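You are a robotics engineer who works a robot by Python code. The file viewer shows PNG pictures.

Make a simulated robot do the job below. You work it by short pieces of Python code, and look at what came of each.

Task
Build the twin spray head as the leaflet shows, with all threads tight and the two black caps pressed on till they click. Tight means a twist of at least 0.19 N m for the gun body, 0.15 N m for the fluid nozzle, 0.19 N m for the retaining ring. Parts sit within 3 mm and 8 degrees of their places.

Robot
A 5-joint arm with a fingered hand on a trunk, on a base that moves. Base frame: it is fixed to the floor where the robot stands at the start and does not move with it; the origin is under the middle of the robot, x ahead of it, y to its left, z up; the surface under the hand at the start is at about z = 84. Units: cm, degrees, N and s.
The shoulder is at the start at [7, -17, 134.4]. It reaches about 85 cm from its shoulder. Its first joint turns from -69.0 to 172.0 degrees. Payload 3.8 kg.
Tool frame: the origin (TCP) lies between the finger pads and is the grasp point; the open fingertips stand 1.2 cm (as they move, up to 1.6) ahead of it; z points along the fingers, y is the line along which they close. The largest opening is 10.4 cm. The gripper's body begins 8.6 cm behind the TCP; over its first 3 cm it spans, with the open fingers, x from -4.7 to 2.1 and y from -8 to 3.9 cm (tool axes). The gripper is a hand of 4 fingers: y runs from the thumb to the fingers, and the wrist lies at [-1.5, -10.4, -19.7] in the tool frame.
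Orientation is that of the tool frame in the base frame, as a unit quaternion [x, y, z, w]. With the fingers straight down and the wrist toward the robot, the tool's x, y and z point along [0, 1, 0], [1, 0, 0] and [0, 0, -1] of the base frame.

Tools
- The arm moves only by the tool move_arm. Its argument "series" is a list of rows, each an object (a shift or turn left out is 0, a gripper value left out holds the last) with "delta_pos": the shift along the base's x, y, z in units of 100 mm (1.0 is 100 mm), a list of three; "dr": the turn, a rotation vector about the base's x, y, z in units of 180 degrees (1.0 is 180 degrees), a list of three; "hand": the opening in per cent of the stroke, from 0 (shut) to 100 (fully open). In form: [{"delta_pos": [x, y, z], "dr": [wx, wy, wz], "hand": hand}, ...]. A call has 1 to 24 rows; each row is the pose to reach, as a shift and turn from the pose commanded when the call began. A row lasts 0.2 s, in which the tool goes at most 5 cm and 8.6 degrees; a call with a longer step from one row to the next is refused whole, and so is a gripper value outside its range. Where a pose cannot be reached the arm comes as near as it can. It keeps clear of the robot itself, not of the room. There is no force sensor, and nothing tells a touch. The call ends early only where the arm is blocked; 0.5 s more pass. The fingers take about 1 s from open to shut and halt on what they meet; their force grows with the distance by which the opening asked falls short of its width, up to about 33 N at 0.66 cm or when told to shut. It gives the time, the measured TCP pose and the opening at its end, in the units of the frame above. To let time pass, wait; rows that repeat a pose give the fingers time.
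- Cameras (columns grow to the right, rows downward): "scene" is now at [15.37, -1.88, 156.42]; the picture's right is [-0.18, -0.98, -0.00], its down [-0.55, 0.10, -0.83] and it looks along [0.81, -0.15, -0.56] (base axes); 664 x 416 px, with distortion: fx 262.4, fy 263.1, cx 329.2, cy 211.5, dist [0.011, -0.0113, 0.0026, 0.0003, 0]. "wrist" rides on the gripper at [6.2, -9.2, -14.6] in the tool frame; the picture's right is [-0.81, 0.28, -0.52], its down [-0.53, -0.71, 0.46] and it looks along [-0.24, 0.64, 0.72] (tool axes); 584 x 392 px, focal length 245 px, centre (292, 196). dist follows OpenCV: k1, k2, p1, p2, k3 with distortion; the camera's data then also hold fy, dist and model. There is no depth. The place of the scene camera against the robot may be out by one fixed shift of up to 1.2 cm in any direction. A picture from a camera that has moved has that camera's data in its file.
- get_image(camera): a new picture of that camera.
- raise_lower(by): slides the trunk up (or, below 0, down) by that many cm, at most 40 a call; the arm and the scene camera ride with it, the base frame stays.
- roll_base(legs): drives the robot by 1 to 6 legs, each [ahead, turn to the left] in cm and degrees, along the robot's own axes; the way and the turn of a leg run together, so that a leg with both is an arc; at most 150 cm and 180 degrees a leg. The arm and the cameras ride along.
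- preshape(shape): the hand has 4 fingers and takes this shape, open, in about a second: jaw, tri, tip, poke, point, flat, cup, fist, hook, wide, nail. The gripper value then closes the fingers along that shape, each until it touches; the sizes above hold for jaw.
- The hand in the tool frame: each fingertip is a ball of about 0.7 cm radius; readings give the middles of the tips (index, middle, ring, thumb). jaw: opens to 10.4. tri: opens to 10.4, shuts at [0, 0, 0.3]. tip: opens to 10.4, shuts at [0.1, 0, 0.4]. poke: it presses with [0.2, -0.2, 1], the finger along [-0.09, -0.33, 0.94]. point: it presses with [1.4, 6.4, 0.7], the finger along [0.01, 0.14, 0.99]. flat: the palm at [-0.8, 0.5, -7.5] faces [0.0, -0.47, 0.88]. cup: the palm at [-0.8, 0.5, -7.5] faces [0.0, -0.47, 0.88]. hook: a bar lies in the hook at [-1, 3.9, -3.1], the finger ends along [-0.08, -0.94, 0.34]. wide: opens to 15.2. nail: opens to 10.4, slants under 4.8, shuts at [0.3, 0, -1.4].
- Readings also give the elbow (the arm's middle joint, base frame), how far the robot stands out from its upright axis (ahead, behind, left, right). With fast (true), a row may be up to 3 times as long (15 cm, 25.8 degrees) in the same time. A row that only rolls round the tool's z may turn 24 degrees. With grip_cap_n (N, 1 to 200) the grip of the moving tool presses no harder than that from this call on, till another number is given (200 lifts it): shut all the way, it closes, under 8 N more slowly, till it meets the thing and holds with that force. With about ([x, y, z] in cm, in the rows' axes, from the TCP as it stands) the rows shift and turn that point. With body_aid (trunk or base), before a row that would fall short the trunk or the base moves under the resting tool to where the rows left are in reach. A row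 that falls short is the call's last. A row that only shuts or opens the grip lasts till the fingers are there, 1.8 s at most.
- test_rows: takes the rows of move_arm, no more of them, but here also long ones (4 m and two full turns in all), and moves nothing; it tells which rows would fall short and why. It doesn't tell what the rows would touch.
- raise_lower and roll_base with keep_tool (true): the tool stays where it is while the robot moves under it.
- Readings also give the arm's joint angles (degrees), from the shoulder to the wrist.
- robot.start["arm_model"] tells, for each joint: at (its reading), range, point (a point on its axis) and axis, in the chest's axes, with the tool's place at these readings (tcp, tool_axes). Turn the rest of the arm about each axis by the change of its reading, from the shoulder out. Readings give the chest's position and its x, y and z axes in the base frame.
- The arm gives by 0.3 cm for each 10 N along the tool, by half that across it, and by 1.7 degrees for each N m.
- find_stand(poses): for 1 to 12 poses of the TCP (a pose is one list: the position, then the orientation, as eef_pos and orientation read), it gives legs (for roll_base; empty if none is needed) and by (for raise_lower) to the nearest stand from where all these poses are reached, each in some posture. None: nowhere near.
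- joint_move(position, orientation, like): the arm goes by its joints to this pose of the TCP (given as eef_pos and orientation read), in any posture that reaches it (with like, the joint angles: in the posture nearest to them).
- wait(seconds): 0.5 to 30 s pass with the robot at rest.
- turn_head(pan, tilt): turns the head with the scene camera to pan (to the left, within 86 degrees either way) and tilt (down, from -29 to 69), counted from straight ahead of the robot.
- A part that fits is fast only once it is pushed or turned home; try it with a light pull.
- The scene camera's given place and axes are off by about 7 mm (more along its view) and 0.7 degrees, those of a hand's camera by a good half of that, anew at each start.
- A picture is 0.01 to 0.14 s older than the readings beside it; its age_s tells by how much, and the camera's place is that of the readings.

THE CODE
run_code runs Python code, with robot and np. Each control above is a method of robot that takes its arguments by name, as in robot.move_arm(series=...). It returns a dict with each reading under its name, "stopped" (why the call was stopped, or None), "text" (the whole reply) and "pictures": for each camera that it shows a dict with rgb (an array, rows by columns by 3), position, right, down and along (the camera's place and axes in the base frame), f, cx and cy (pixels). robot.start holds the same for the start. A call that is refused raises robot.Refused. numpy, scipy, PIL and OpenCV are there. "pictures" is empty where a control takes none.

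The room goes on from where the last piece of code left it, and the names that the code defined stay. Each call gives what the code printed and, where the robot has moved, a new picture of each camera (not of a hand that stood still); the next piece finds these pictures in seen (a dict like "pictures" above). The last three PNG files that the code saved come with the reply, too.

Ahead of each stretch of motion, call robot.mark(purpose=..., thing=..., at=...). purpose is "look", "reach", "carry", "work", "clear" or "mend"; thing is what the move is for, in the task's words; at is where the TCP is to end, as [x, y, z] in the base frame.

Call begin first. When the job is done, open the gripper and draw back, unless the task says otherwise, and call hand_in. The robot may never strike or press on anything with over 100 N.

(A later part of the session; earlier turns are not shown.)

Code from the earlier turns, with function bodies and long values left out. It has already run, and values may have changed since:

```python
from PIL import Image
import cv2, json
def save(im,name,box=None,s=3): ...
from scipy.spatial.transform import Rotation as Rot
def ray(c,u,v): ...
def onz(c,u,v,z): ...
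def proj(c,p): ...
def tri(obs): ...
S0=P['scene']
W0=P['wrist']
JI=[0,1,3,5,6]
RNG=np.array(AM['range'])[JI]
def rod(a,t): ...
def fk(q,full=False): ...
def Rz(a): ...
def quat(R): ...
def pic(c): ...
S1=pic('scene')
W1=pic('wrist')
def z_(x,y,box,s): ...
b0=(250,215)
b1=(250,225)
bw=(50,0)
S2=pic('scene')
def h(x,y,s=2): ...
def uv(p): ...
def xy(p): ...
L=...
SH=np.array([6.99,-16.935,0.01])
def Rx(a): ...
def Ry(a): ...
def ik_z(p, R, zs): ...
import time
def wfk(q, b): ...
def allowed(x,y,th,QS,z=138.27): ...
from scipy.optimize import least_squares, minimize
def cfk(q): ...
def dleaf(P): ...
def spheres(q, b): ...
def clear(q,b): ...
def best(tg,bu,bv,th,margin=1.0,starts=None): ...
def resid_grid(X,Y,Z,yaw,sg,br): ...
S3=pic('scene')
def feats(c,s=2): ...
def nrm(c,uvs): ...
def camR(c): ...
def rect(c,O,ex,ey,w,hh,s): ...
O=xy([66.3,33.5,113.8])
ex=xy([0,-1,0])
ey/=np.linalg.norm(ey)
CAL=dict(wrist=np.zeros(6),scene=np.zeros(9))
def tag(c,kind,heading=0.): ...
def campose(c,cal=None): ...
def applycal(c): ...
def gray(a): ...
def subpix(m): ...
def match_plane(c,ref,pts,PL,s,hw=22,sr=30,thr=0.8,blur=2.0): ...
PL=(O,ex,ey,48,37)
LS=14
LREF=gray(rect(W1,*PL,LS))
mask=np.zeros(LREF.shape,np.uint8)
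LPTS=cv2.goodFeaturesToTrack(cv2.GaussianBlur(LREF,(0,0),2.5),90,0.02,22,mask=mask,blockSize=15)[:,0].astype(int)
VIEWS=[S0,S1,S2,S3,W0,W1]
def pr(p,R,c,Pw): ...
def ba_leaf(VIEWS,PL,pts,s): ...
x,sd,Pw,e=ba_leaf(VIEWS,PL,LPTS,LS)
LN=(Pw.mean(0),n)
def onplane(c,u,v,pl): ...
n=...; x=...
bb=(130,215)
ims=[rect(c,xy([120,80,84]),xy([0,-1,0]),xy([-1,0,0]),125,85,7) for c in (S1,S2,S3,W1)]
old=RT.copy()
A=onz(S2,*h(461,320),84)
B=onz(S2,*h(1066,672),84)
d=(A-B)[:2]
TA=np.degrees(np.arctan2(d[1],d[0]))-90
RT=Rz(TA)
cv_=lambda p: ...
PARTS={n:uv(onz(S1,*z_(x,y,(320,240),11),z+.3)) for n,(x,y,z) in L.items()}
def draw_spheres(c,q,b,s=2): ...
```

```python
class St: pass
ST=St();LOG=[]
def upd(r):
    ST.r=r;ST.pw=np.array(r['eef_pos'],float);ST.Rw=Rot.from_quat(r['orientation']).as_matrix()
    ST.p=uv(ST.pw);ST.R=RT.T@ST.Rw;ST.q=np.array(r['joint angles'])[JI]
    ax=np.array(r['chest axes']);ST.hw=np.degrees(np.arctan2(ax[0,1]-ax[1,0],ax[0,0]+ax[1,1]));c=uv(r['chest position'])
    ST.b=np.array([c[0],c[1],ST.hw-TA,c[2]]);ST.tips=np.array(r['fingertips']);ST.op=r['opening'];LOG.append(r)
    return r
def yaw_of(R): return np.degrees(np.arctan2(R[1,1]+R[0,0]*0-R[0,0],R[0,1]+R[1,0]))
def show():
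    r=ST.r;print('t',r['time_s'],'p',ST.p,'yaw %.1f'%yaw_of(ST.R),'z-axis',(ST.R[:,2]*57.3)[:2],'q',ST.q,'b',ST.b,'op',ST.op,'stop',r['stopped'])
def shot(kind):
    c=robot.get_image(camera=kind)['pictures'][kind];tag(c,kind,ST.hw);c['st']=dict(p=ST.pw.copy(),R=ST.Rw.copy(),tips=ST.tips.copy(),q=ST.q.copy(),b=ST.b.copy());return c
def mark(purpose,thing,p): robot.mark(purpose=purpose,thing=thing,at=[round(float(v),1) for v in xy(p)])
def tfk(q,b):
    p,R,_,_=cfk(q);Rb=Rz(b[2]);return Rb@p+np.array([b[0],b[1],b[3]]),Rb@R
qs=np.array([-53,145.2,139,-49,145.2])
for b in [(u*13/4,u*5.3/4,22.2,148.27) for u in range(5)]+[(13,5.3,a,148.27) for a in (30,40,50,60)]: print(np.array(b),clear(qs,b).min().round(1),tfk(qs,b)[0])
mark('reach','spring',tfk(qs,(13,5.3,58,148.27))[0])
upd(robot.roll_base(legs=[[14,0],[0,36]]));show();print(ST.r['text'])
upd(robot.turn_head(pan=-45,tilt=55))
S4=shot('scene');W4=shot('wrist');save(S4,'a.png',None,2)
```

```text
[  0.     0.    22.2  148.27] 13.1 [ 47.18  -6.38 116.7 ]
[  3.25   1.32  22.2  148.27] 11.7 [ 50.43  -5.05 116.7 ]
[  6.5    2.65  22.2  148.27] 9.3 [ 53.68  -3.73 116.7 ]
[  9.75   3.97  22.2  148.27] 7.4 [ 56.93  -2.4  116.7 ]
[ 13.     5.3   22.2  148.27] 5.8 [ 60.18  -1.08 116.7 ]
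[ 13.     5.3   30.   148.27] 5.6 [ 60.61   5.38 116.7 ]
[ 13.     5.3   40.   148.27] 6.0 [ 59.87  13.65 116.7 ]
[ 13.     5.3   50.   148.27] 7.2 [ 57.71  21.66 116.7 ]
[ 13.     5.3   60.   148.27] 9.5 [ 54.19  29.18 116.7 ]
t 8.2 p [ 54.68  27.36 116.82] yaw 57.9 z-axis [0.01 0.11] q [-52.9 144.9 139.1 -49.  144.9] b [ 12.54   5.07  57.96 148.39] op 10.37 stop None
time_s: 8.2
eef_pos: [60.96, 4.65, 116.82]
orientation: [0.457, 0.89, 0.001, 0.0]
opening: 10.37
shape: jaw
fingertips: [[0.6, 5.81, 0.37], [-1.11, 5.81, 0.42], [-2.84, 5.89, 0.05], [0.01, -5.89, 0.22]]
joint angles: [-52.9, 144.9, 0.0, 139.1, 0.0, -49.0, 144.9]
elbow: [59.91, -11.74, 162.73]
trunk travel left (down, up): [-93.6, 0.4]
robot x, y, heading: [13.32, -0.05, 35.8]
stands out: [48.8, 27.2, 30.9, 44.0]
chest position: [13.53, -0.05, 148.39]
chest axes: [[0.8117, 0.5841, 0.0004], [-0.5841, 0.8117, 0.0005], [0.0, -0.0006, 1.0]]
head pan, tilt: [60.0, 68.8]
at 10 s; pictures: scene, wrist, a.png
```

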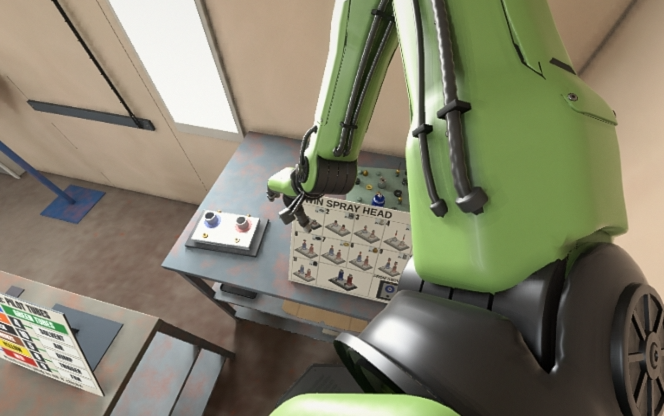

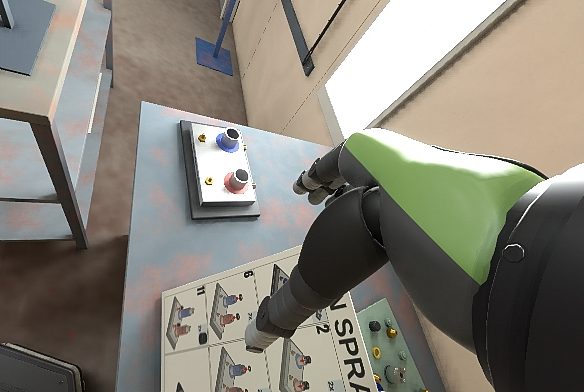

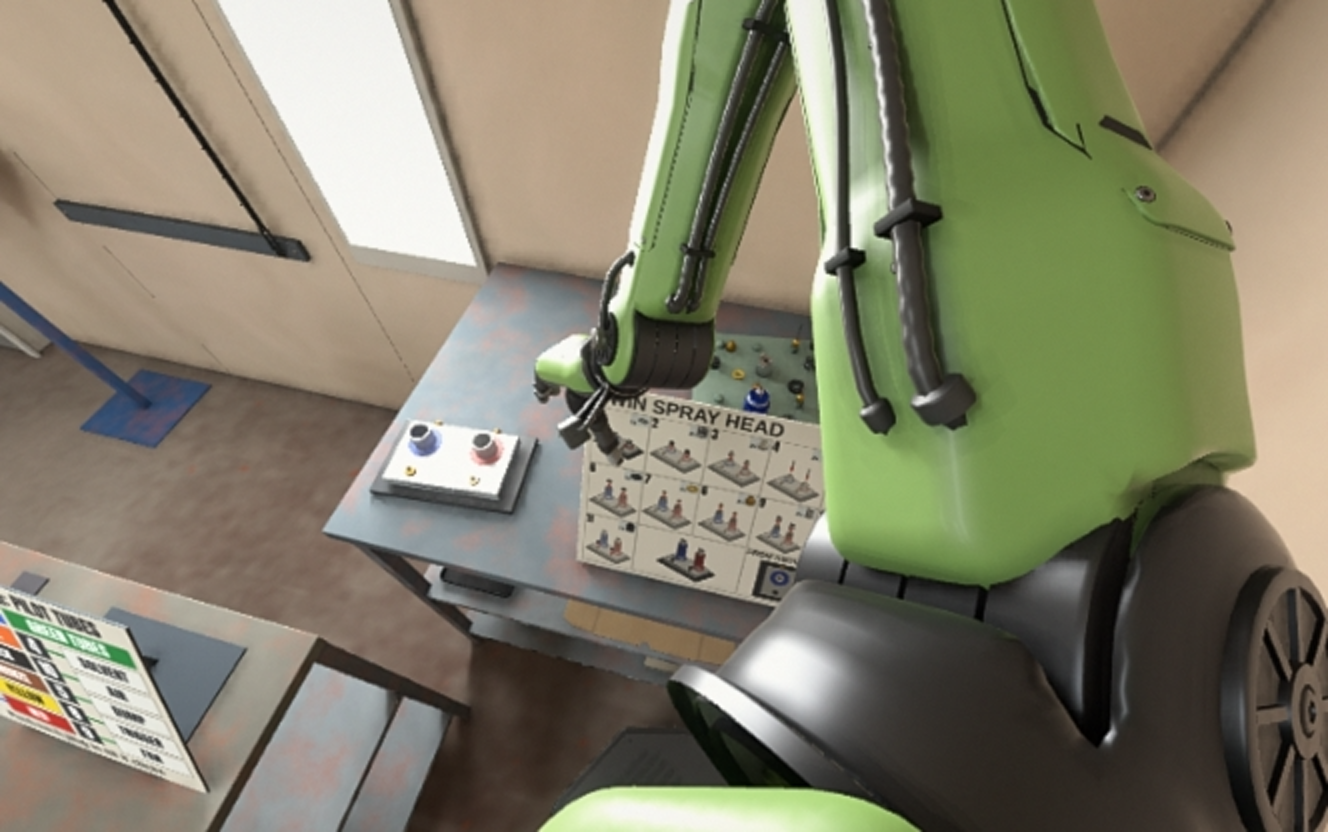

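```python
def rv(R): return Rot.from_matrix(R).as_rotvec()
def ik5(p,b,qi,n=None,axis=None,tip=None):
    # tool point tip at p with tool direction n along axis (table frame); yaw is free
    n=np.array([0,0,1.]) if n is None else np.array(n,float);axis=np.array([0,0,-1.]) if axis is None else np.array(axis,float);tip=np.zeros(3) if tip is None else np.array(tip,float)
    def f(q):
        P_,R=tfk(q,b);return np.r_[P_+R@tip-p,(R@n-axis)*20]
    o=least_squares(f,np.clip(qi,RNG[:,0]+1.01,RNG[:,1]-1.01),bounds=(RNG[:,0]+1,RNG[:,1]-1))
    return o.x,np.linalg.norm(o.fun)
def rows_from(poses,hands=None,ref=None):
    p0,R0_=ref or (ST.p,ST.R);rows=[]
    for i,(p,R) in enumerate(poses):
        d=dict(delta_pos=(xy(p-p0)/10).tolist(),dr=(xy(rv(R@R0_.T))/np.pi).tolist())
        if hands is not None: d['hand']=float(hands if np.isscalar(hands) else hands[i])
        rows.append(d)
    return rows
def resample(Q,b,vp=4.0,vr=7.0,ease=True):
    # dense joint path -> joint samples that keep the row limits
    F=[tfk(q,b) for q in Q]
    ds=[max(np.linalg.norm(F[i+1][0]-F[i][0])/vp,np.degrees(np.linalg.norm(rv(F[i+1][1]@F[i][1].T)))/vr,abs(Q[i+1]-Q[i]).max()/12,1e-9) for i in range(len(Q)-1)]
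    s=np.r_[0,np.cumsum(ds)];n=int(np.ceil(s[-1]))+(2 if ease else 0)
    w=np.ones(n)
    if ease and n>3: w[0]=w[-1]=.35;w[1]=w[-2]=.75
    w=np.cumsum(w)/w.sum()*s[-1]
    return np.array([[np.interp(x,s,Q[:,j]) for j in range(5)] for x in w])
def jpath(qs,n=60):
    qs=np.array(qs,float)
    if len(qs)==2: return qs[0]+(qs[1]-qs[0])*np.linspace(0,1,n)[:,None]
    from scipy.interpolate import PchipInterpolator
    s=np.r_[0,np.cumsum(np.linalg.norm(np.diff(qs,axis=0),axis=1)+1e-6)]
    return PchipInterpolator(s,qs)(np.linspace(0,s[-1],n))
def qnow():
    # joints of my model that give the measured pose
    def f(q):
        p,R=tfk(q,ST.b);return np.r_[p-ST.p,rv(R@ST.R.T)*20,(q-ST.q)*.002]
    return least_squares(f,ST.q).x
def runq(Q,hand=None,go=True,vp=4.0,vr=7.0,**kw):
    Qs=resample(Q,ST.b,vp,vr);c=min(clear(q,ST.b).min() for q in Q)
    for i in range(0,len(Qs),24):
        F=[tfk(q,ST.b) for q in Qs[i:i+24]];rows=rows_from(F,hand)
        t=robot.test_rows(series=rows)['text'].split('\n')[0]
        if not go or 'would fall short' in t or c<0: print(len(Qs),'clear %.1f'%c,'zmin %.1f'%min(f[0][2] for f in F),t);return False
        upd(robot.move_arm(series=rows,**kw))
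        if ST.r['stopped']: print('STOPPED',ST.r['stopped']);return False
    return True
print(qnow(),ST.q,tfk(ST.q,ST.b)[0],ST.p)
for tg in ([90,-20,117],[88,-15,115],[92,-12,117],[85,-20,115],[90,-20,120],[85,-20,120]):
    q,e=ik5(np.array(tg),ST.b,[-55,100,50,25,120]);print(tg,q,round(e,2),yaw_of(tfk(q,ST.b)[1]).round(),[clear(q,ST.b-[0,0,0,d]).min().round(1) for d in (0,10,15,20)])
q,e=ik5(np.array([90,-18,118]),ST.b,[-55,100,50,25,120]);Q=jpath([qnow(),q]);runq(Q,go=False)
for qq in Q[::6]: p,R=tfk(qq,ST.b);print(p,R[:,2],clear(qq,ST.b).min().round(1))
```

```text
[-53.01 145.04 139.01 -49.03 145.09] [-52.9 144.9 139.1 -49.  144.9] [ 54.64  27.38 116.86] [ 54.68  27.4  116.82]
[90, -20, 117] [-53.01  85.18  21.75  60.9   94.98] 0.0 46.0 [np.float64(7.5), np.float64(7.5), np.float64(7.5), np.float64(7.5)]
[88, -15, 115] [-53.29  86.6   29.6   63.4   82.63] 0.0 63.0 [np.float64(11.0), np.float64(11.0), np.float64(11.0), np.float64(7.8)]
[92, -12, 117] [-53.29  91.11  31.86  53.96  96.69] 0.0 51.0 [np.float64(15.0), np.float64(15.0), np.float64(13.4), np.float64(8.6)]
[85, -20, 115] [-54.02  82.55  22.58  72.73  75.5 ] 0.0 67.0 [np.float64(5.8), np.float64(5.8), np.float64(5.8), np.float64(5.8)]
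[90, -20, 120] [-53.03  86.88  16.77  68.15  93.65] 0.0 49.0 [np.float64(7.1), np.float64(7.1), np.float64(7.1), np.float64(7.1)]
[85, -20, 120] [-54.74  85.79  14.89  84.51  73.08] 0.0 74.0 [np.float64(5.6), np.float64(5.6), np.float64(5.6), np.float64(5.6)]
21 clear 2.6 zmin 114.9 every row is in reach
[ 54.68  27.4  116.82] [ 0.  0. -1.] 9.2
[ 60.65  28.8  115.62] [ 0.    0.01 -1.  ] 4.7
[ 67.05  28.85 115.03] [ 0.    0.01 -1.  ] 2.8
[ 73.53  27.31 114.91] [ 0.    0.01 -1.  ] 7.5
[ 79.67  24.1  115.12] [ 0.01  0.01 -1.  ] 13.0
[ 85.06  19.26 115.51] [ 0.01  0.01 -1.  ] 17.7
[ 89.31  12.97 115.99] [ 0.01  0.01 -1.  ] 20.6
[ 92.06   5.54 116.5 ] [ 0.01  0.01 -1.  ] 22.7
[ 93.06  -2.64 117.  ] [ 0.    0.01 -1.  ] 23.7
[ 92.18 -11.1  117.52] [ 0.  0. -1.] 15.7
at 10 s; pictures: scene, wrist
```

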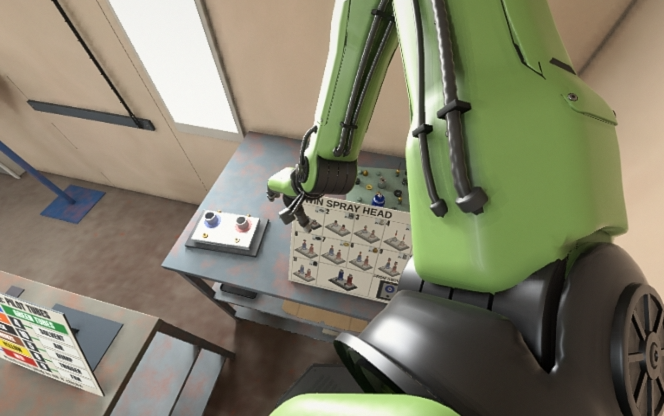

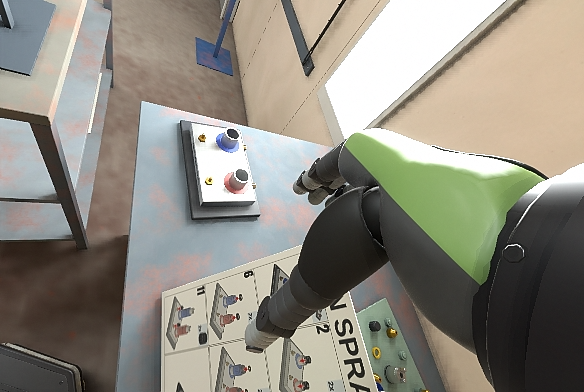

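```python
mark('look','parts on the mat',[90,-18,118])
runq(Q,hand=45);show();print(ST.tips,tfk(Q[-1],ST.b)[0],Q[-1])
S5=shot('scene');W5=shot('wrist');save(W5,'a.png',None,3);save(S5,'b.png',None,2)
```

```text
t 15.2 p [ 90.02 -18.06 117.93] yaw 52.2 z-axis [0.14 0.21] q [-52.6  86.8  21.7  64.7  91.4] b [ 12.72   5.09  57.93 148.08] op 4.57 stop None
[[ 0.6   3.08  0.39]
 [-1.05  3.04  0.42]
 [-2.7   3.13 -0.09]
 [ 0.04 -3.14  0.3 ]] [ 90.09 -17.98 117.68] [-52.97  86.98  22.18  64.17  91.84]
at 15 s; pictures: scene, wrist, a.png, b.png
```

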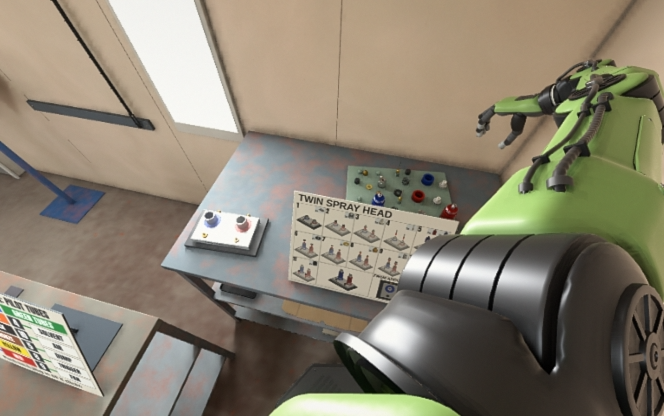

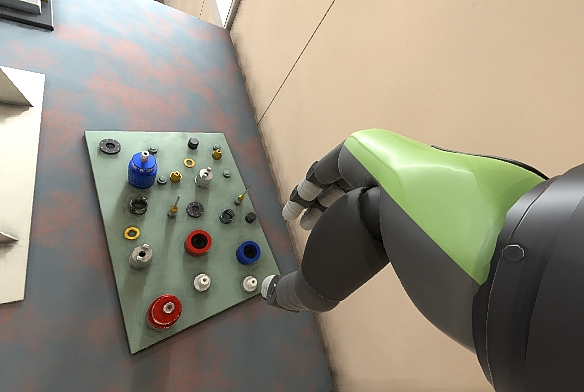

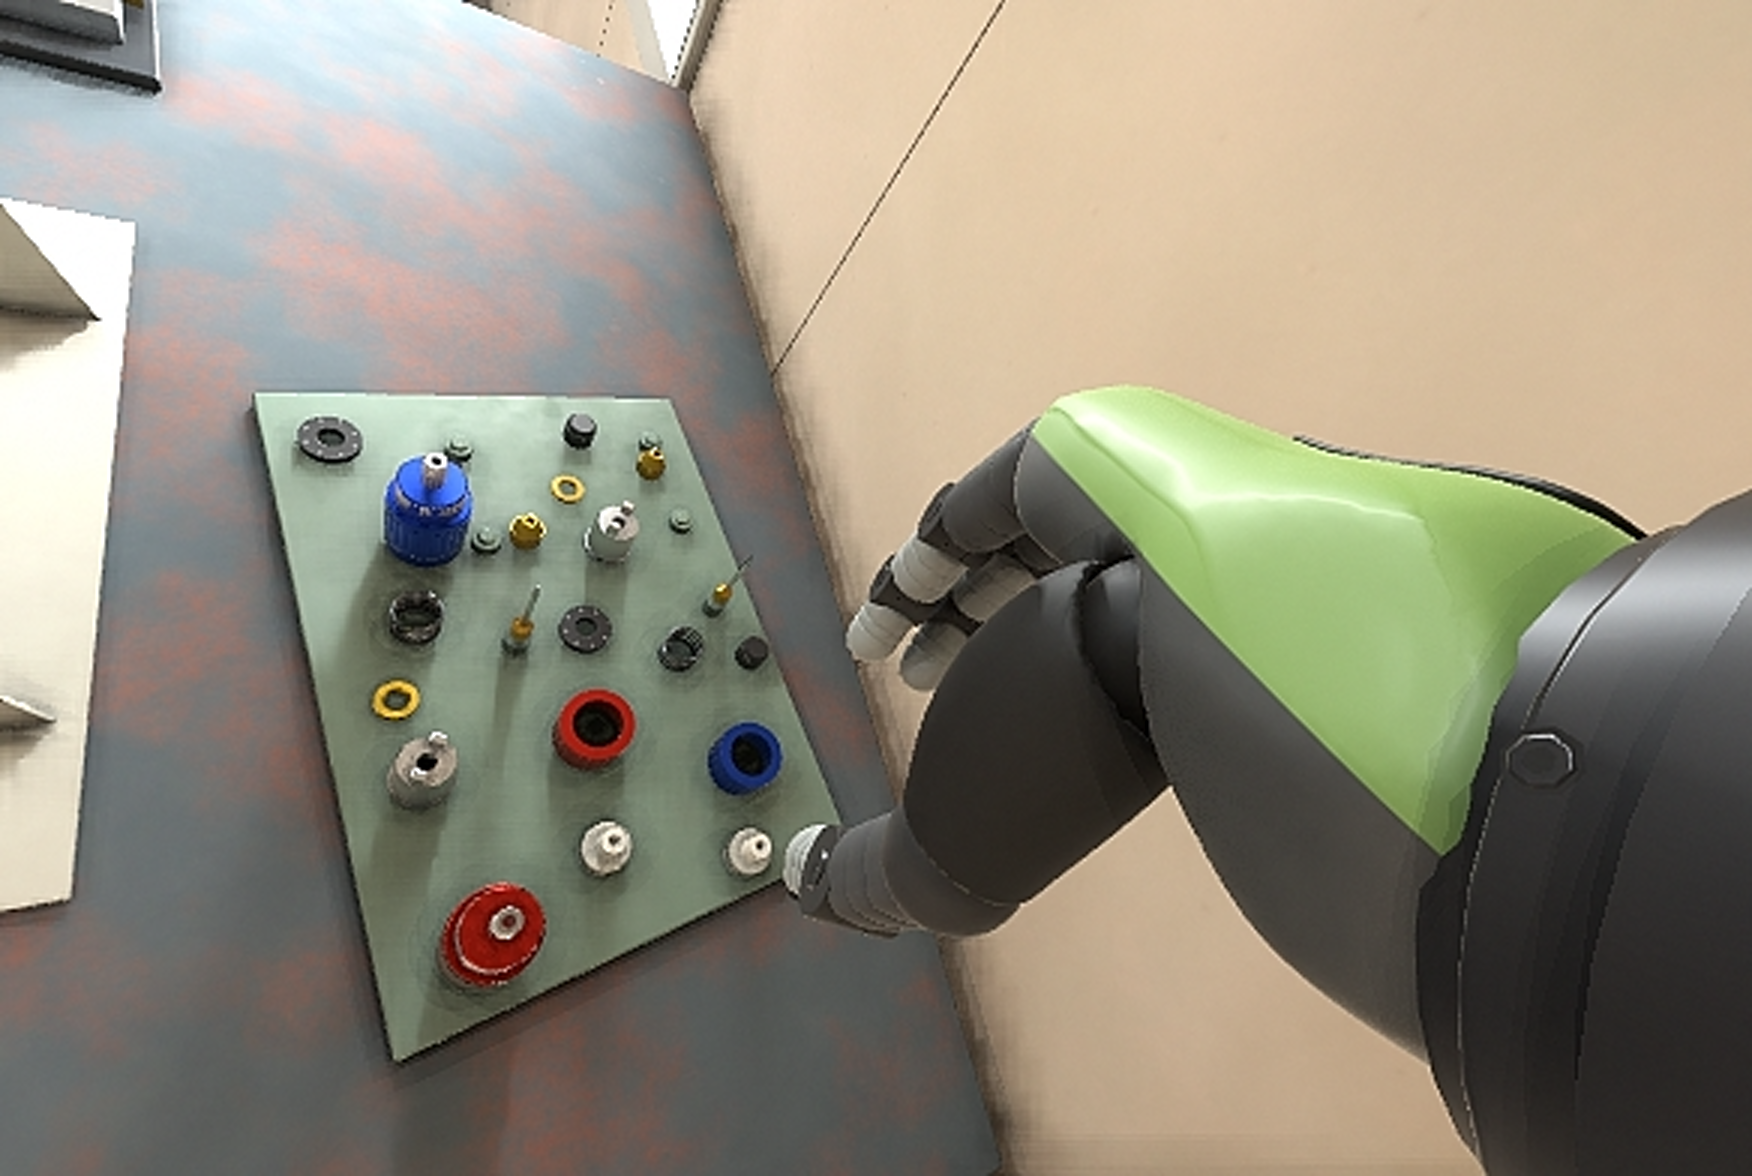

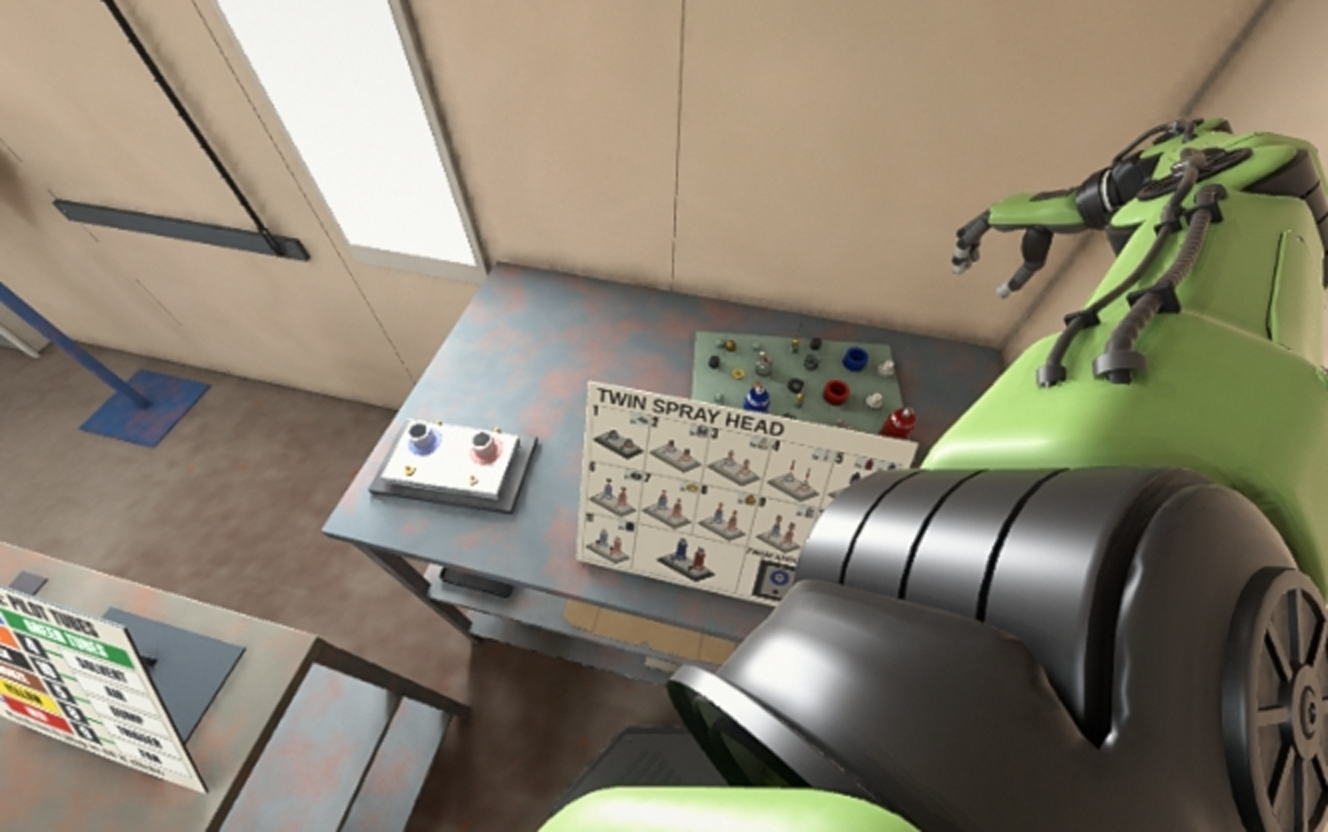

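```python
print([clear(ST.q,ST.b-[0,0,0,d]).min().round(1) for d in (10,14,16)])
mark('reach','spring',ST.p-[0,0,15])
upd(robot.raise_lower(by=-15));show()
S6=shot('scene');W6=shot('wrist');save(W6,'a.png',(20,40,320,392),4);save(W5,'b.png',(75,120,295,360),6)
```

```text
[np.float64(8.7), np.float64(8.7), np.float64(8.7)]
t 17.2 p [ 89.96 -18.05 102.76] yaw 52.0 z-axis [-0.13 -0.1 ] q [-53.1  87.   22.1  64.3  91.8] b [ 12.71   5.07  57.93 133.33] op 4.57 stop None
at 17 s; pictures: scene, wrist, a.png, b.png
```

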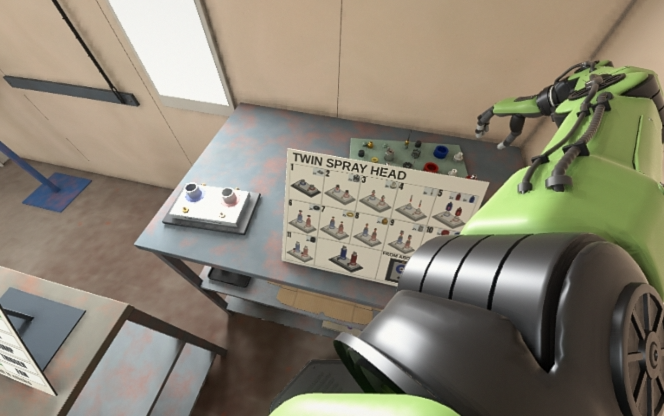

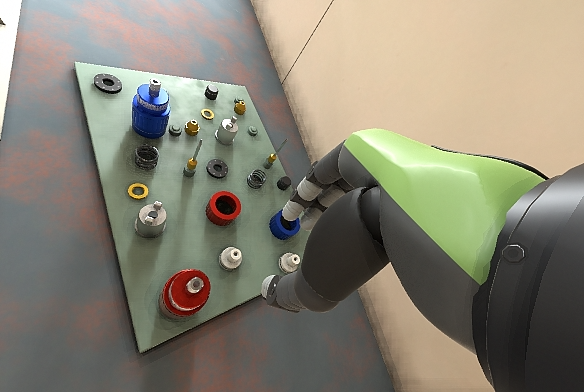

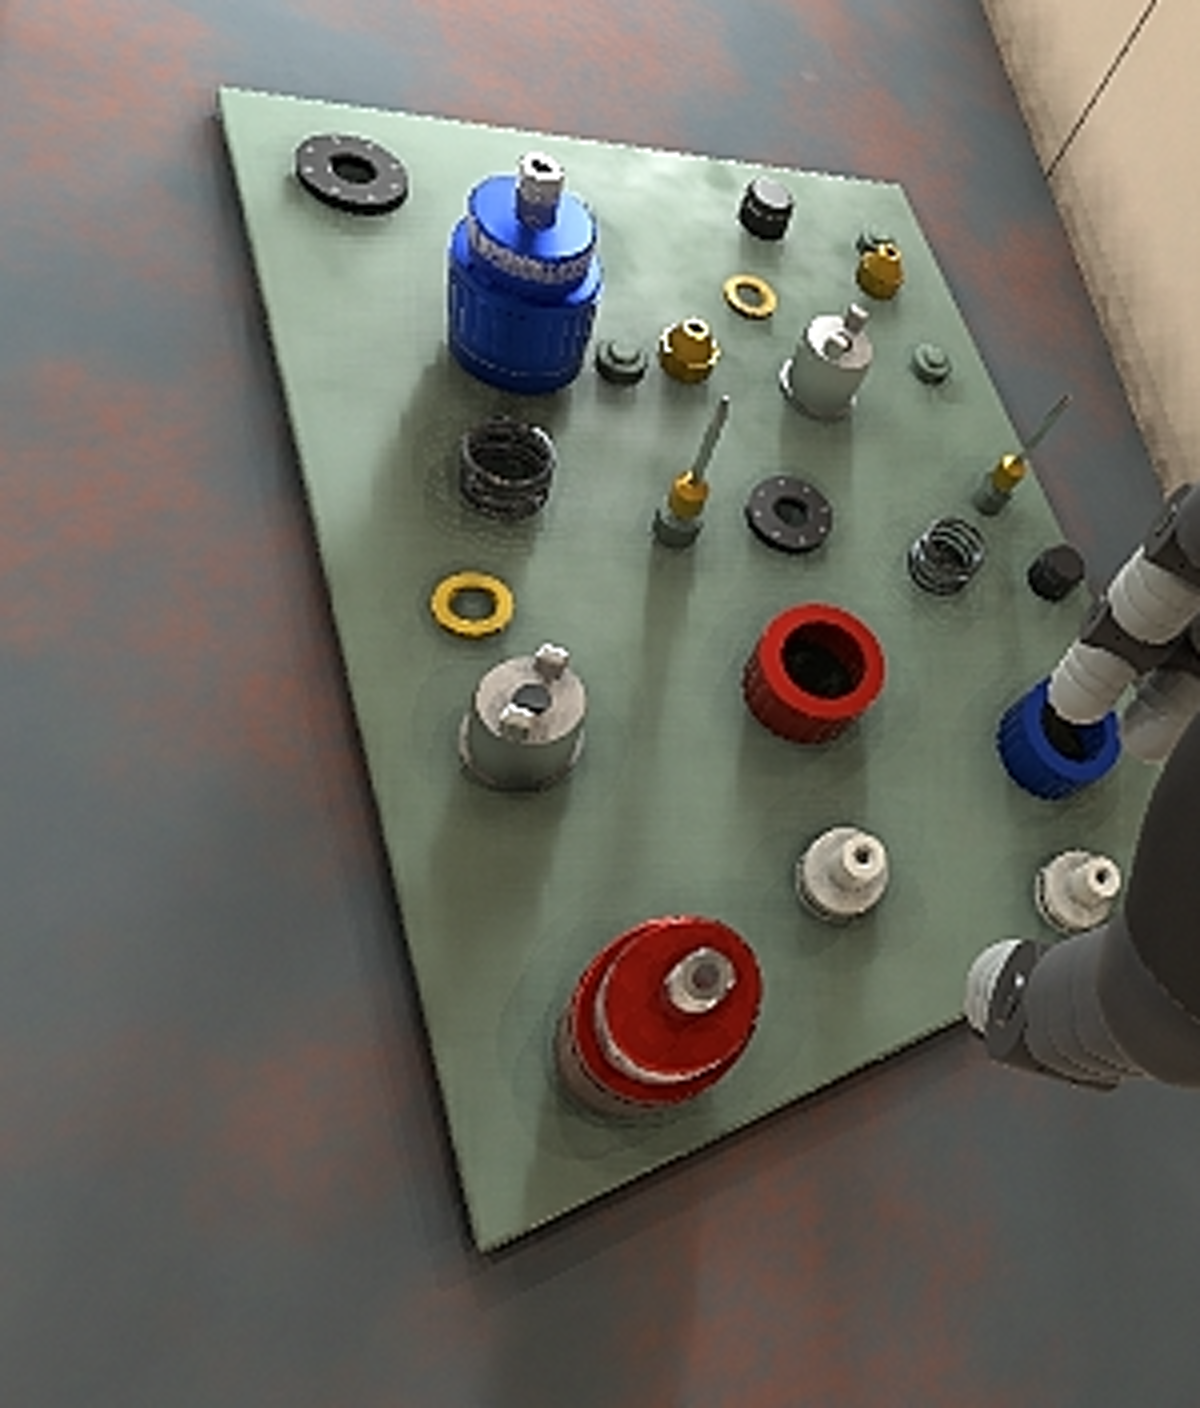

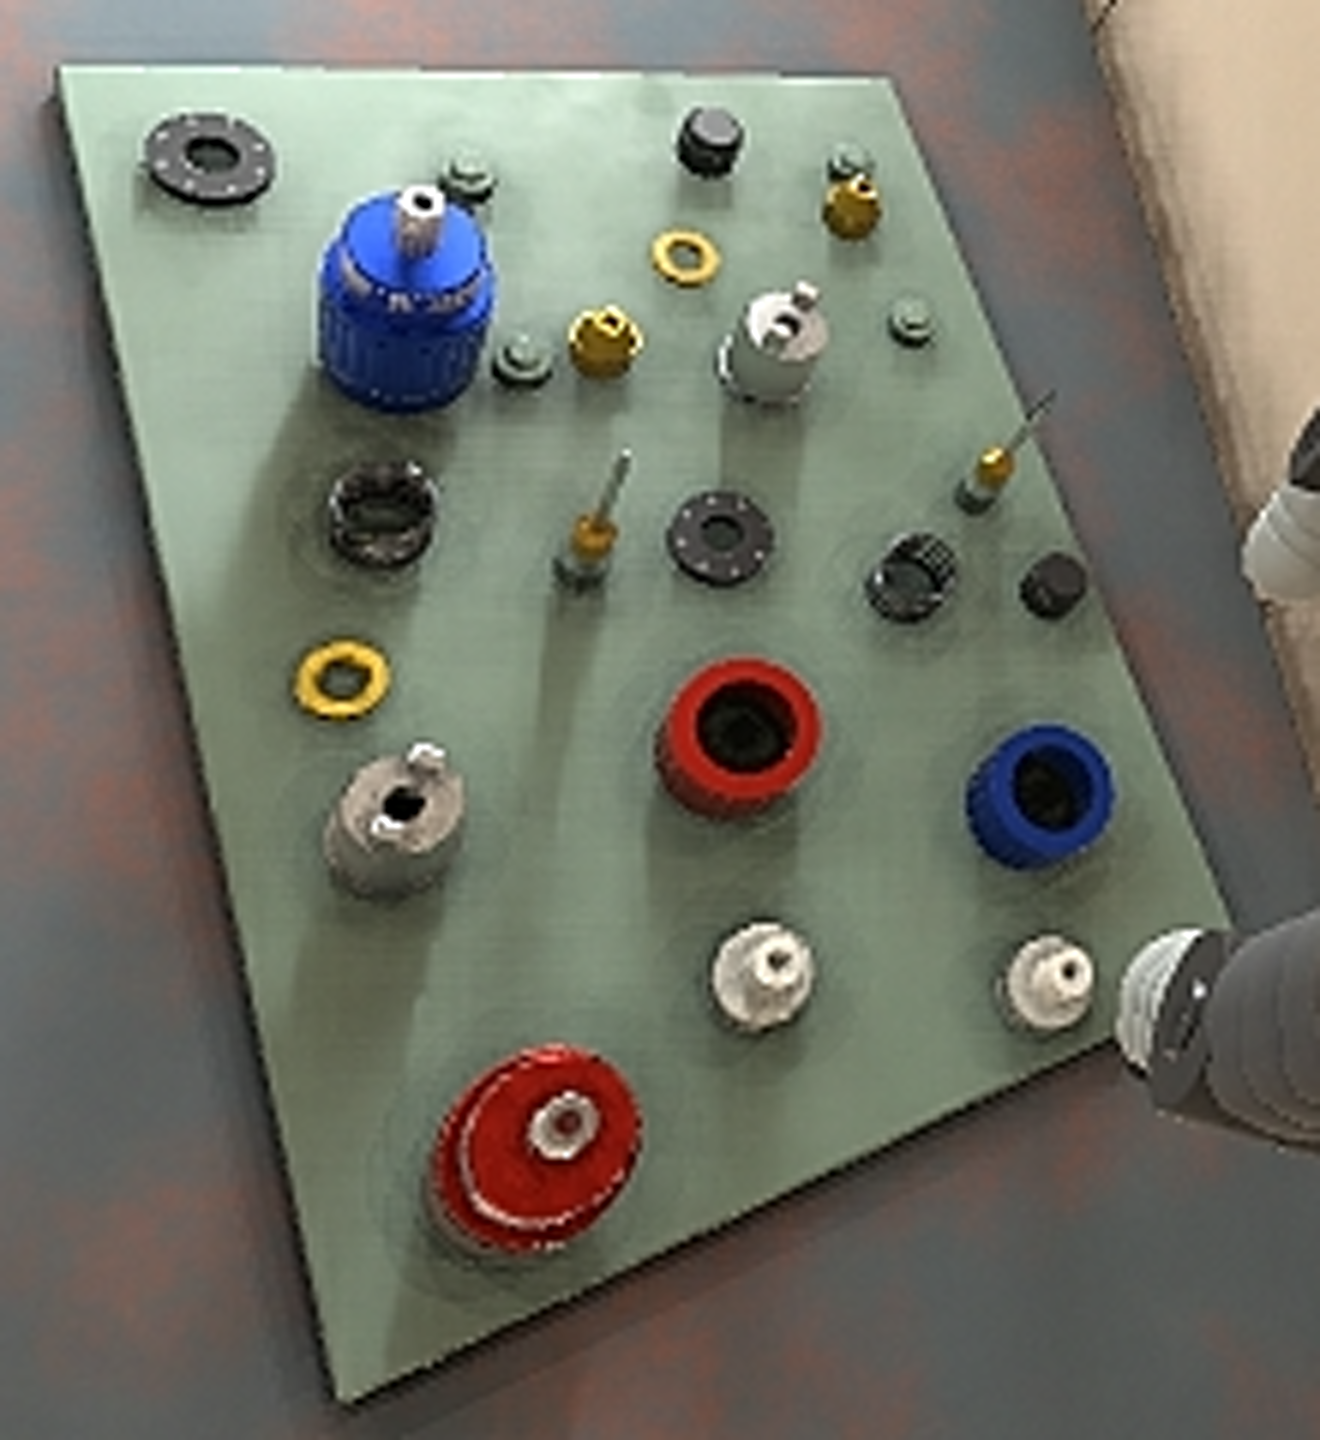

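```python
# camera mount in the tool frame as the robot gives it
Rw0=Rot.from_quat(robot.start['orientation']).as_matrix()
MP=[];MR=[]
for c,pw,Rw in [(W0,np.array(robot.start['eef_pos']),Rw0),(W4,W4['st']['p'],W4['st']['R']),(W5,W5['st']['p'],W5['st']['R']),(W6,W6['st']['p'],W6['st']['R'])]:
    p,R=c['raw'];MP.append(Rw.T@(p-pw));MR.append(Rw.T@R);print(MP[-1].round(3),np.degrees(rv(MR[-1]@MR[0].T)))
# hand mask for the wrist camera
HM=np.zeros((392,584),np.uint8)
cv2.fillPoly(HM,[np.array([(584,160),(470,140),(380,120),(340,125),(275,190),(255,270),(235,350),(265,365),(345,315),(390,280),(430,335),(480,392),(584,392)],np.int32)],1)
def visible(c,Pw):
    # is the table point clear of things that stand on the table, and of the robot
    Pt=Pw@RT;o=uv(c['position']);ok=np.ones(len(Pt),bool)
    ok&=(Pt[:,0]>46.5)&(Pt[:,0]<111)&(Pt[:,1]>-36)&(Pt[:,1]<70.5)
    for t in np.linspace(0,.6,90):
        Q=Pt+(o-Pt)*t
        ok&=dleaf(Q)>3
        ok&=~((Q[:,0]>49)&(Q[:,0]<73)&(Q[:,1]>41)&(Q[:,1]<73)&(Q[:,2]<93))
        ok&=~((Q[:,0]>72)&(Q[:,0]<112)&(Q[:,1]>-26)&(Q[:,1]<25)&(Q[:,2]<90))
        ok&=~((Q[:,0]>48)&(Q[:,0]<70)&(Q[:,1]>-13)&(Q[:,1]<32)&(Q[:,2]<86))
    u=np.atleast_2d(proj(c,Pw));H,W_=c['rgb'].shape[:2]
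    ok&=((Pw-c['position'])@c['along']>8)&(u[:,0]>14)&(u[:,0]<W_-14)&(u[:,1]>14)&(u[:,1]<H-14)
    if c['kind']=='wrist':
        m=cv2.dilate(HM,np.ones((25,25),np.uint8));ui=np.clip(u,0,[W_-1,H-1]).astype(int);ok&=m[ui[:,1],ui[:,0]]==0
    return ok
TP=(xy([116,74,84.05]),xy([0,-1,0]),xy([-1,0,0]),116,74);TS=8
def chroma(a):
    a=a.astype(np.float32)+5;return 200*(a[...,0]-a[...,2])/(a.sum(2))
def tmap(c):
    g=chroma(rect(c,*TP,TS));return cv2.GaussianBlur(g,(0,0),2.0)-cv2.GaussianBlur(g,(0,0),12)
VIEWS=[S0,S1,S2,S3,W0,W1,S4,W4,S5,W5,S6,W6]
for c in VIEWS: applycal(c)
gx,gy=np.meshgrid(np.arange(40,116*TS-40,30),np.arange(40,74*TS-40,30));TPTS=np.c_[gx.ravel(),gy.ravel()]
TPW=TP[0]+(TPTS[:,:1]+.5)/TS*TP[1]+(TPTS[:,1:]+.5)/TS*TP[2]
def table_tracks(VIEWS,hw=24,sr=10,thr=0.88):
    M=[tmap(c) for c in VIEWS];V=np.array([visible(c,TPW) for c in VIEWS])
    D=np.array([np.linalg.norm(TPW-c['position'],axis=1)**2/(c['position'][2]-84) for c in VIEWS]);tr=[]
    for i,(x,y) in enumerate(TPTS):
        vs=np.where(V[:,i])[0]
        if len(vs)<2: continue
        k=vs[D[vs,i].argmin()];T=M[k][y-hw:y+hw+1,x-hw:x+hw+1];t={k:proj(VIEWS[k],TPW[i])}
        if T.std()<0.6: continue
        for j in vs:
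            if j==k: continue
            r=subpix(cv2.matchTemplate(M[j][y-hw-sr:y+hw+sr+1,x-hw-sr:x+hw+sr+1],T,cv2.TM_CCOEFF_NORMED))
            if r and r[0]>thr: t[j]=proj(VIEWS[j],TPW[i]+TP[1]*(r[1]-sr)/TS+TP[2]*(r[2]-sr)/TS)
        if len(t)>1: tr.append(t)
    return tr
TT=table_tracks(VIEWS);print(len(TT),[sum(j in t for t in TT) for j in range(len(VIEWS))])
# leaflet plane, refined
n=LN[1]*np.sign(LN[1][2]);exl=np.cross([0,0,1],n);exl*=np.sign(exl@xy([0,-1,0]))/np.linalg.norm(exl);eyl=np.cross(exl,n);eyl*=-np.sign(eyl[2])
Ol=xy([64.89,30.7,110.55])-2*exl-2*eyl;Ol-=n*((Ol-LN[0])@n);PL=(Ol,exl,eyl,46,34)
LREF=gray(rect(W1,*PL,LS));mask=np.zeros(LREF.shape,np.uint8);mask[50:425,50:440]=1;mask[200:425,50:545]=1
LPTS=cv2.goodFeaturesToTrack(cv2.GaussianBlur(LREF,(0,0),2.5),90,0.02,22,mask=mask,blockSize=15)[:,0].astype(int)
for c in VIEWS:
    c['leaf']=match_plane(c,LREF,LPTS,PL,LS,sr=12,thr=0.88) if (c['position']-Ol)@n>5 else {};print(len(c['leaf']),end=' ')
Image.fromarray(np.vstack([np.hstack([rect(c,*TP,6) for c in (W4,W5)]),np.hstack([rect(c,*TP,6) for c in (W6,S5)])])).save('a.png')
```

```text
[  6.2   -9.24 -14.61] [0. 0. 0.]
[  6.24  -9.15 -14.64] [0.06 0.03 0.06]
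[  6.3   -9.15 -14.6 ] [-0.02 -0.07  0.2 ]
[  6.19  -9.25 -14.67] [ 0.02 -0.01  0.13]
112 [64, 88, 88, 75, 7, 4, 58, 15, 96, 80, 76, 25]
85 89 89 89 60 90 73 19 78 0 79 0
at 17 s; pictures: a.png
```

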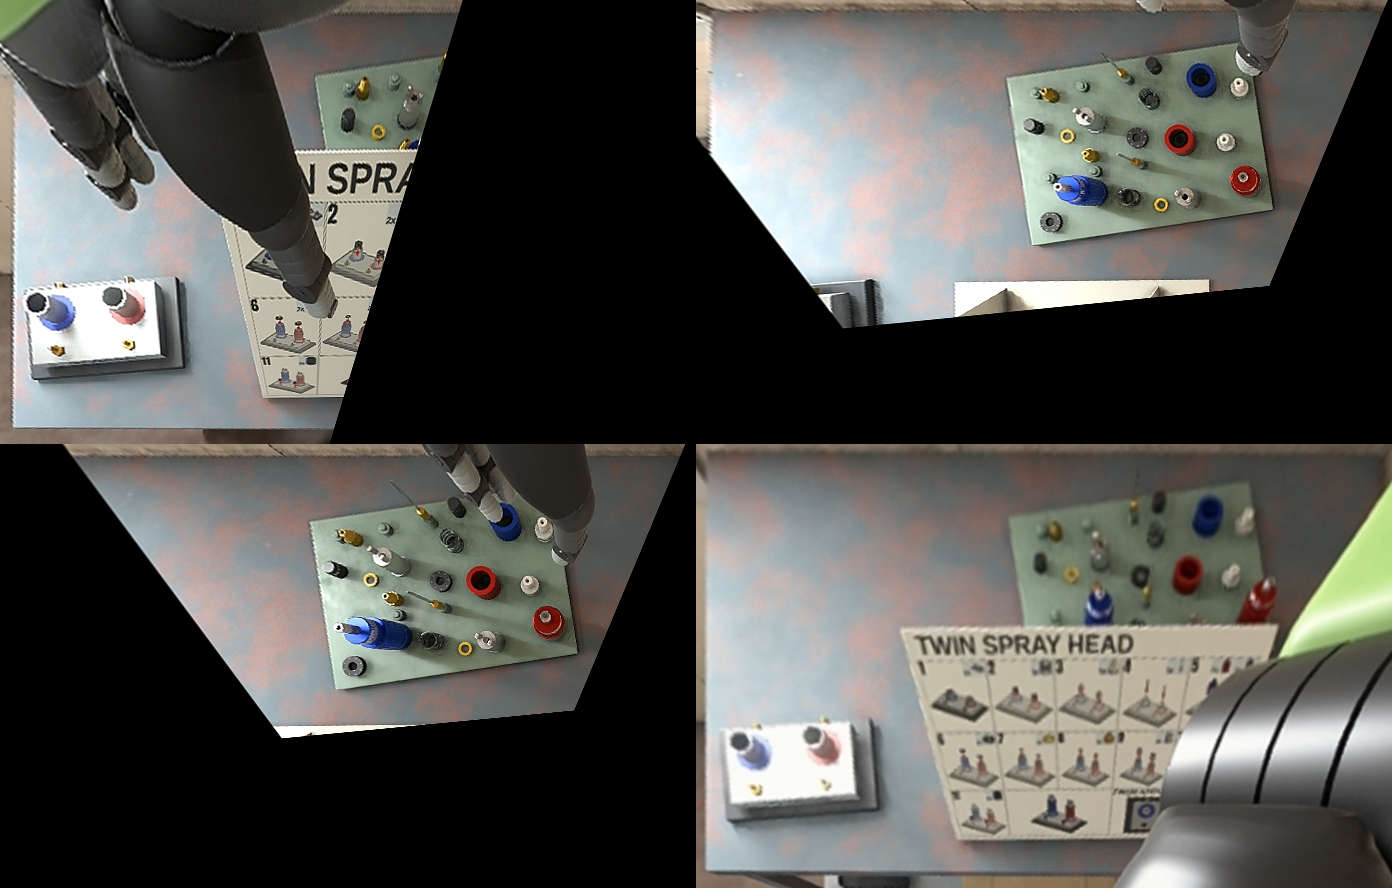

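```python
def ba(VIEWS,TT,extra=(),sp_=0.03,sr_=0.03,verbose=True):
    O,ex,ey,_,_=PL;nl=np.cross(ex,ey);nv=len(VIEWS)
    ob=[]  # track, view, x, y, sigma, kind
    for i in range(len(LPTS)):
        for j,c in enumerate(VIEWS):
            if i in c.get('leaf',{}): ob.append((i,j,*nrm(c,c['leaf'][i])[0],0.12,0))
    n0=len(LPTS)
    for i,t in enumerate(TT):
        for j,u in t.items(): ob.append((n0+i,j,*nrm(VIEWS[j],u)[0],0.3,1))
    n1=n0+len(TT)
    for i,t in enumerate(extra):
        for c,u,v in t: ob.append((n1+i,[k for k,w in enumerate(VIEWS) if w is c][0],*nrm(c,(u,v))[0],0.3,2))
    ob=np.array(ob);ti=ob[:,0].astype(int);vi=ob[:,1].astype(int);U=ob[:,2:4];sg=ob[:,4];kd=ob[:,5].astype(int);nt=ti.max()+1
    F=np.array([c['f'] for c in VIEWS])[vi];tk=np.full(nt,2);tk[ti]=kd
    for c in VIEWS: c.pop('dp',None)
    def f(x,ret=False):
        cal=dict(wrist=x[:6],scene=x[6:15]);dp=x[19:].reshape(nv,6);Ps=[];Rs=[]
        for j,c in enumerate(VIEWS):
            p,R=campose(c,cal);Ps.append(p+dp[j,:3]);Rs.append(Rot.from_rotvec(np.radians(dp[j,3:])).as_matrix()@R)
        o=np.array(Ps)[vi];R=np.array(Rs)[vi]
        d=np.einsum('nij,nj->ni',R,np.c_[U,np.ones(len(U))]);d/=np.linalg.norm(d,axis=1)[:,None]
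        n=nl+x[16]*ex/20+x[17]*ey/20;n/=np.linalg.norm(n);c0=O+23*ex+17*ey+x[15]*nl
        w=np.ones(len(d))/50**2
        for it in range(2):
            M=(np.eye(3)-d[:,:,None]*d[:,None,:])*w[:,None,None];A=np.zeros((nt,3,3));B=np.zeros((nt,3))
            np.add.at(A,ti,M);np.add.at(B,ti,np.einsum('nij,nj->ni',M,o))
            A[tk==0]+=np.outer(n,n)*10;B[tk==0]+=n*(n@c0)*10;A[tk==1,2,2]+=10;B[tk==1,2]+=10*x[18];A+=np.eye(3)*1e-12
            Xp=np.linalg.solve(A,B[...,None])[...,0];w=1/((Xp[ti]-o)**2).sum(1)
        q=np.einsum('nji,nj->ni',R,Xp[ti]-o);r=(q[:,:2]/q[:,2:]-U)*F[:,None]
        if ret: return r,Xp
        r=(r/sg[:,None]).ravel();r=np.sign(r)*np.sqrt(2*np.log1p(r*r/2))
        return np.r_[r,x[:6]/.35,x[6:15]/np.array([.5,.5,1.5]+[.6]*6),(dp/np.array([sp_]*3+[sr_]*3)).ravel()]
    x0=np.r_[CAL['wrist'],CAL['scene'],0,0,0,84.05,np.zeros(nv*6)]
    o=least_squares(f,x0,x_scale=np.r_[np.ones(19)*.2,np.ones(nv*6)*.03],max_nfev=25)
    sd=np.sqrt(np.diag(np.linalg.inv(o.jac.T@o.jac)));r,Xp=f(o.x,True)
    CAL['wrist']=o.x[:6];CAL['scene']=o.x[6:15]
    for j,c in enumerate(VIEWS): c['dp']=o.x[19:].reshape(nv,6)[j];applycal(c)
    if verbose:
        print('wrist',o.x[:6],sd[:6]);print('scene',o.x[6:15],sd[6:15]);print('planes',o.x[15:19],sd[18]);print('med res',[np.median(abs(r[kd==k])).round(3) for k in set(kd)]);print(o.x[19:].reshape(nv,6))
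    return o.x,Xp[n1:],r[kd==2]
t=time.time();x,_,_=ba(VIEWS,TT);print(time.time()-t)
```

```text
wrist [ 0.35 -0.01  0.28  0.15  0.01  0.23] [0.1  0.11 0.15 0.04 0.04 0.04]
scene [-0.17  0.4   2.28 -0.36  0.18 -0.75 -0.07 -0.19  0.12] [0.04 0.05 0.07 0.03 0.03 0.04 0.05 0.04 0.18]
planes [ 0.29 -0.01 -0.05 84.  ] 0.20465413584786343
med res [np.float64(0.026), np.float64(0.062)]
[[ 0.01 -0.01 -0.07 -0.    0.04 -0.01]
 [ 0.02  0.02 -0.01 -0.01  0.02  0.01]
 [ 0.04 -0.   -0.02  0.01 -0.03 -0.02]
 [-0.03 -0.01 -0.07  0.03  0.   -0.03]
 [-0.03 -0.03  0.02  0.02  0.   -0.02]
 [-0.02  0.03 -0.01 -0.05  0.04  0.03]
 [-0.    0.   -0.02 -0.    0.02  0.02]
 [ 0.01  0.05 -0.    0.05 -0.01  0.04]
 [ 0.   -0.02 -0.02 -0.    0.02  0.01]
 [-0.01 -0.02 -0.02 -0.01  0.02 -0.  ]
 [-0.03 -0.    0.2  -0.   -0.03  0.01]
 [ 0.04 -0.01  0.01  0.   -0.02 -0.04]]
2.1362812519073486
at 17 s; pictures: none, as the robot has not moved
```

```python
f6=lambda x,y:(W6,*z_(x,y,(20,40),4));f5=lambda x,y:(W5,*z_(x,y,(75,120),6))
M=dict(diaA=((352,171),(210,156)),diaB=((790,511),(721,535)),washA=((472,603),(342,678)),washB=((750,295),(686,256)),bodyBtop=((541,164),(423,202)),bodyRtop=((706,974),(568,1122)),
 pistA=((862,857),(777,960)),pistB=((1101,877),(1069,971)),ringR=((822,657),(745,722)),ringB=((1074,730),(1050,786)),acA=((531,698),(403,802)),acB=((840,343),(787,326)),nozA=((696,327),(611,320)),nozB=((889,250),(861,184)),
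 ndlAtip=((725,399),(626,453)),ndlBtip=((1068,397),(1054,392)),ndlAcol=((688,493),(593,535)),ndlBcol=((1009,471),(994,466)),capA=((770,196),(714,129)),capB=((1063,563),(1060,574)),sprA=((511,448),(386,498)),sprB=((953,547),(920,567)),
 mat1=((220,88),(58,66)),mat2=((483,1247),(343,1400)),mat3=((900,184),(889,77)),peg=((622,349),(523,347)))
for k,(a,b) in M.items():
    p,e=tri([f6(*a),f5(*b)]);print(k,uv(p),np.abs(e).max())
def crop(c,P0,rad=2.5,size=420,circles=(),up=True,pts=()):
    # virtual camera that looks straight at P0 (table frame), upright
    Pw=xy(P0);o=c['position'];d=Pw-o;D=np.linalg.norm(d);d/=D
    e1=np.cross(d,[0,0,1.]);e1/=np.linalg.norm(e1);e2=np.cross(d,e1);s=size/(2*rad)
    a=rect(c,Pw-rad*e1-rad*e2,e1,e2,2*rad+1e-6,2*rad+1e-6,s)
    def pj(Q):
        v=Q@RT.T-o;v=v*(D/(v@d))[:,None];return np.c_[v@e1+rad,v@e2+rad]*s-.5
    t=np.linspace(0,2*np.pi,37)
    for cc in circles:
        C,r=np.array(cc[0],float),cc[1];n=np.array(cc[2],float) if len(cc)>2 else np.array([0,0,1.]);a1=np.cross(n,[0,1,0]);a1/=np.linalg.norm(a1);a2=np.cross(n,a1)
        for q in pj(C+r*(np.cos(t)[:,None]*a1+np.sin(t)[:,None]*a2)): cv2.circle(a,tuple((q*16).round().astype(int)),20,(255,0,255),-1,cv2.LINE_AA,4)
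    for q in (pj(np.array(pts,float)) if len(pts) else []): cv2.drawMarker(a,tuple(q.round().astype(int)),(0,255,0),cv2.MARKER_CROSS,12,1)
    return a
def sheet(ims,cols,name='a.png'):
    ims=list(ims)
    while len(ims)%cols: ims.append(np.zeros_like(ims[0]))
    Image.fromarray(np.vstack([np.hstack(ims[i:i+cols]) for i in range(0,len(ims),cols)])).save(name)
PP={k:uv(tri([f6(*a),f5(*b)])[0]) for k,(a,b) in M.items()}
sheet([crop(W6,PP[k]-[0,0,dz],rad) for k,dz,rad in [('sprA',1,2.5),('sprB',1,2.5),('pistA',1,2.5),('ndlAcol',-1,4),('nozA',.7,2.5),('acA',1,3),('diaA',0,2.5),('washA',0,2.5),('capA',.7,2.5),('ringR',1,3),('bodyBtop',5,6),('peg',0,2.5)]],4)
```

```text
diaA [79.54 14.37 84.77] 0.0
diaB [93.33  0.03 85.07] 0.1
washA [82.42 -3.61 84.27] 0.1
washB [93.7  11.62 84.77] 0.0
bodyBtop [84.37  7.05 93.21] 0.2
bodyRtop [ 85.82 -17.98  92.94] 0.3
pistA [ 92.53 -14.54  86.95] 0.4
pistB [101.16 -16.87  87.42] 0.4
ringR [92.79 -7.09 86.47] 0.2
ringB [102.26 -10.86  86.9 ] 0.8
acA [83.49 -8.41 87.3 ] 0.1
acB [95.94  6.9  87.62] 0.1
nozA [90.41  7.5  86.64] 0.1
nozB [100.25  14.3   86.59] 0.1
ndlAtip [89.11 -0.36 91.95] 0.1
ndlBtip [103.33   1.85  91.85] 0.2
ndlAcol [89.02 -0.54 86.77] 0.1
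ndlBcol [102.82   1.37  87.13] 0.2
capA [95.04 16.58 86.19] 0.0
capB [104.95  -2.74  86.14] 0.3
sprA [83.64  1.12 86.43] 0.3
sprB [99.65 -2.02 86.02] 0.2
mat1 [75.72 17.73 84.31] 0.1
mat2 [ 81.59 -22.11  87.05] 0.4
mat3 [103.39  21.79  84.67] 0.0
peg [87.95  7.38 84.93] 0.2
at 17 s; pictures: a.png
```

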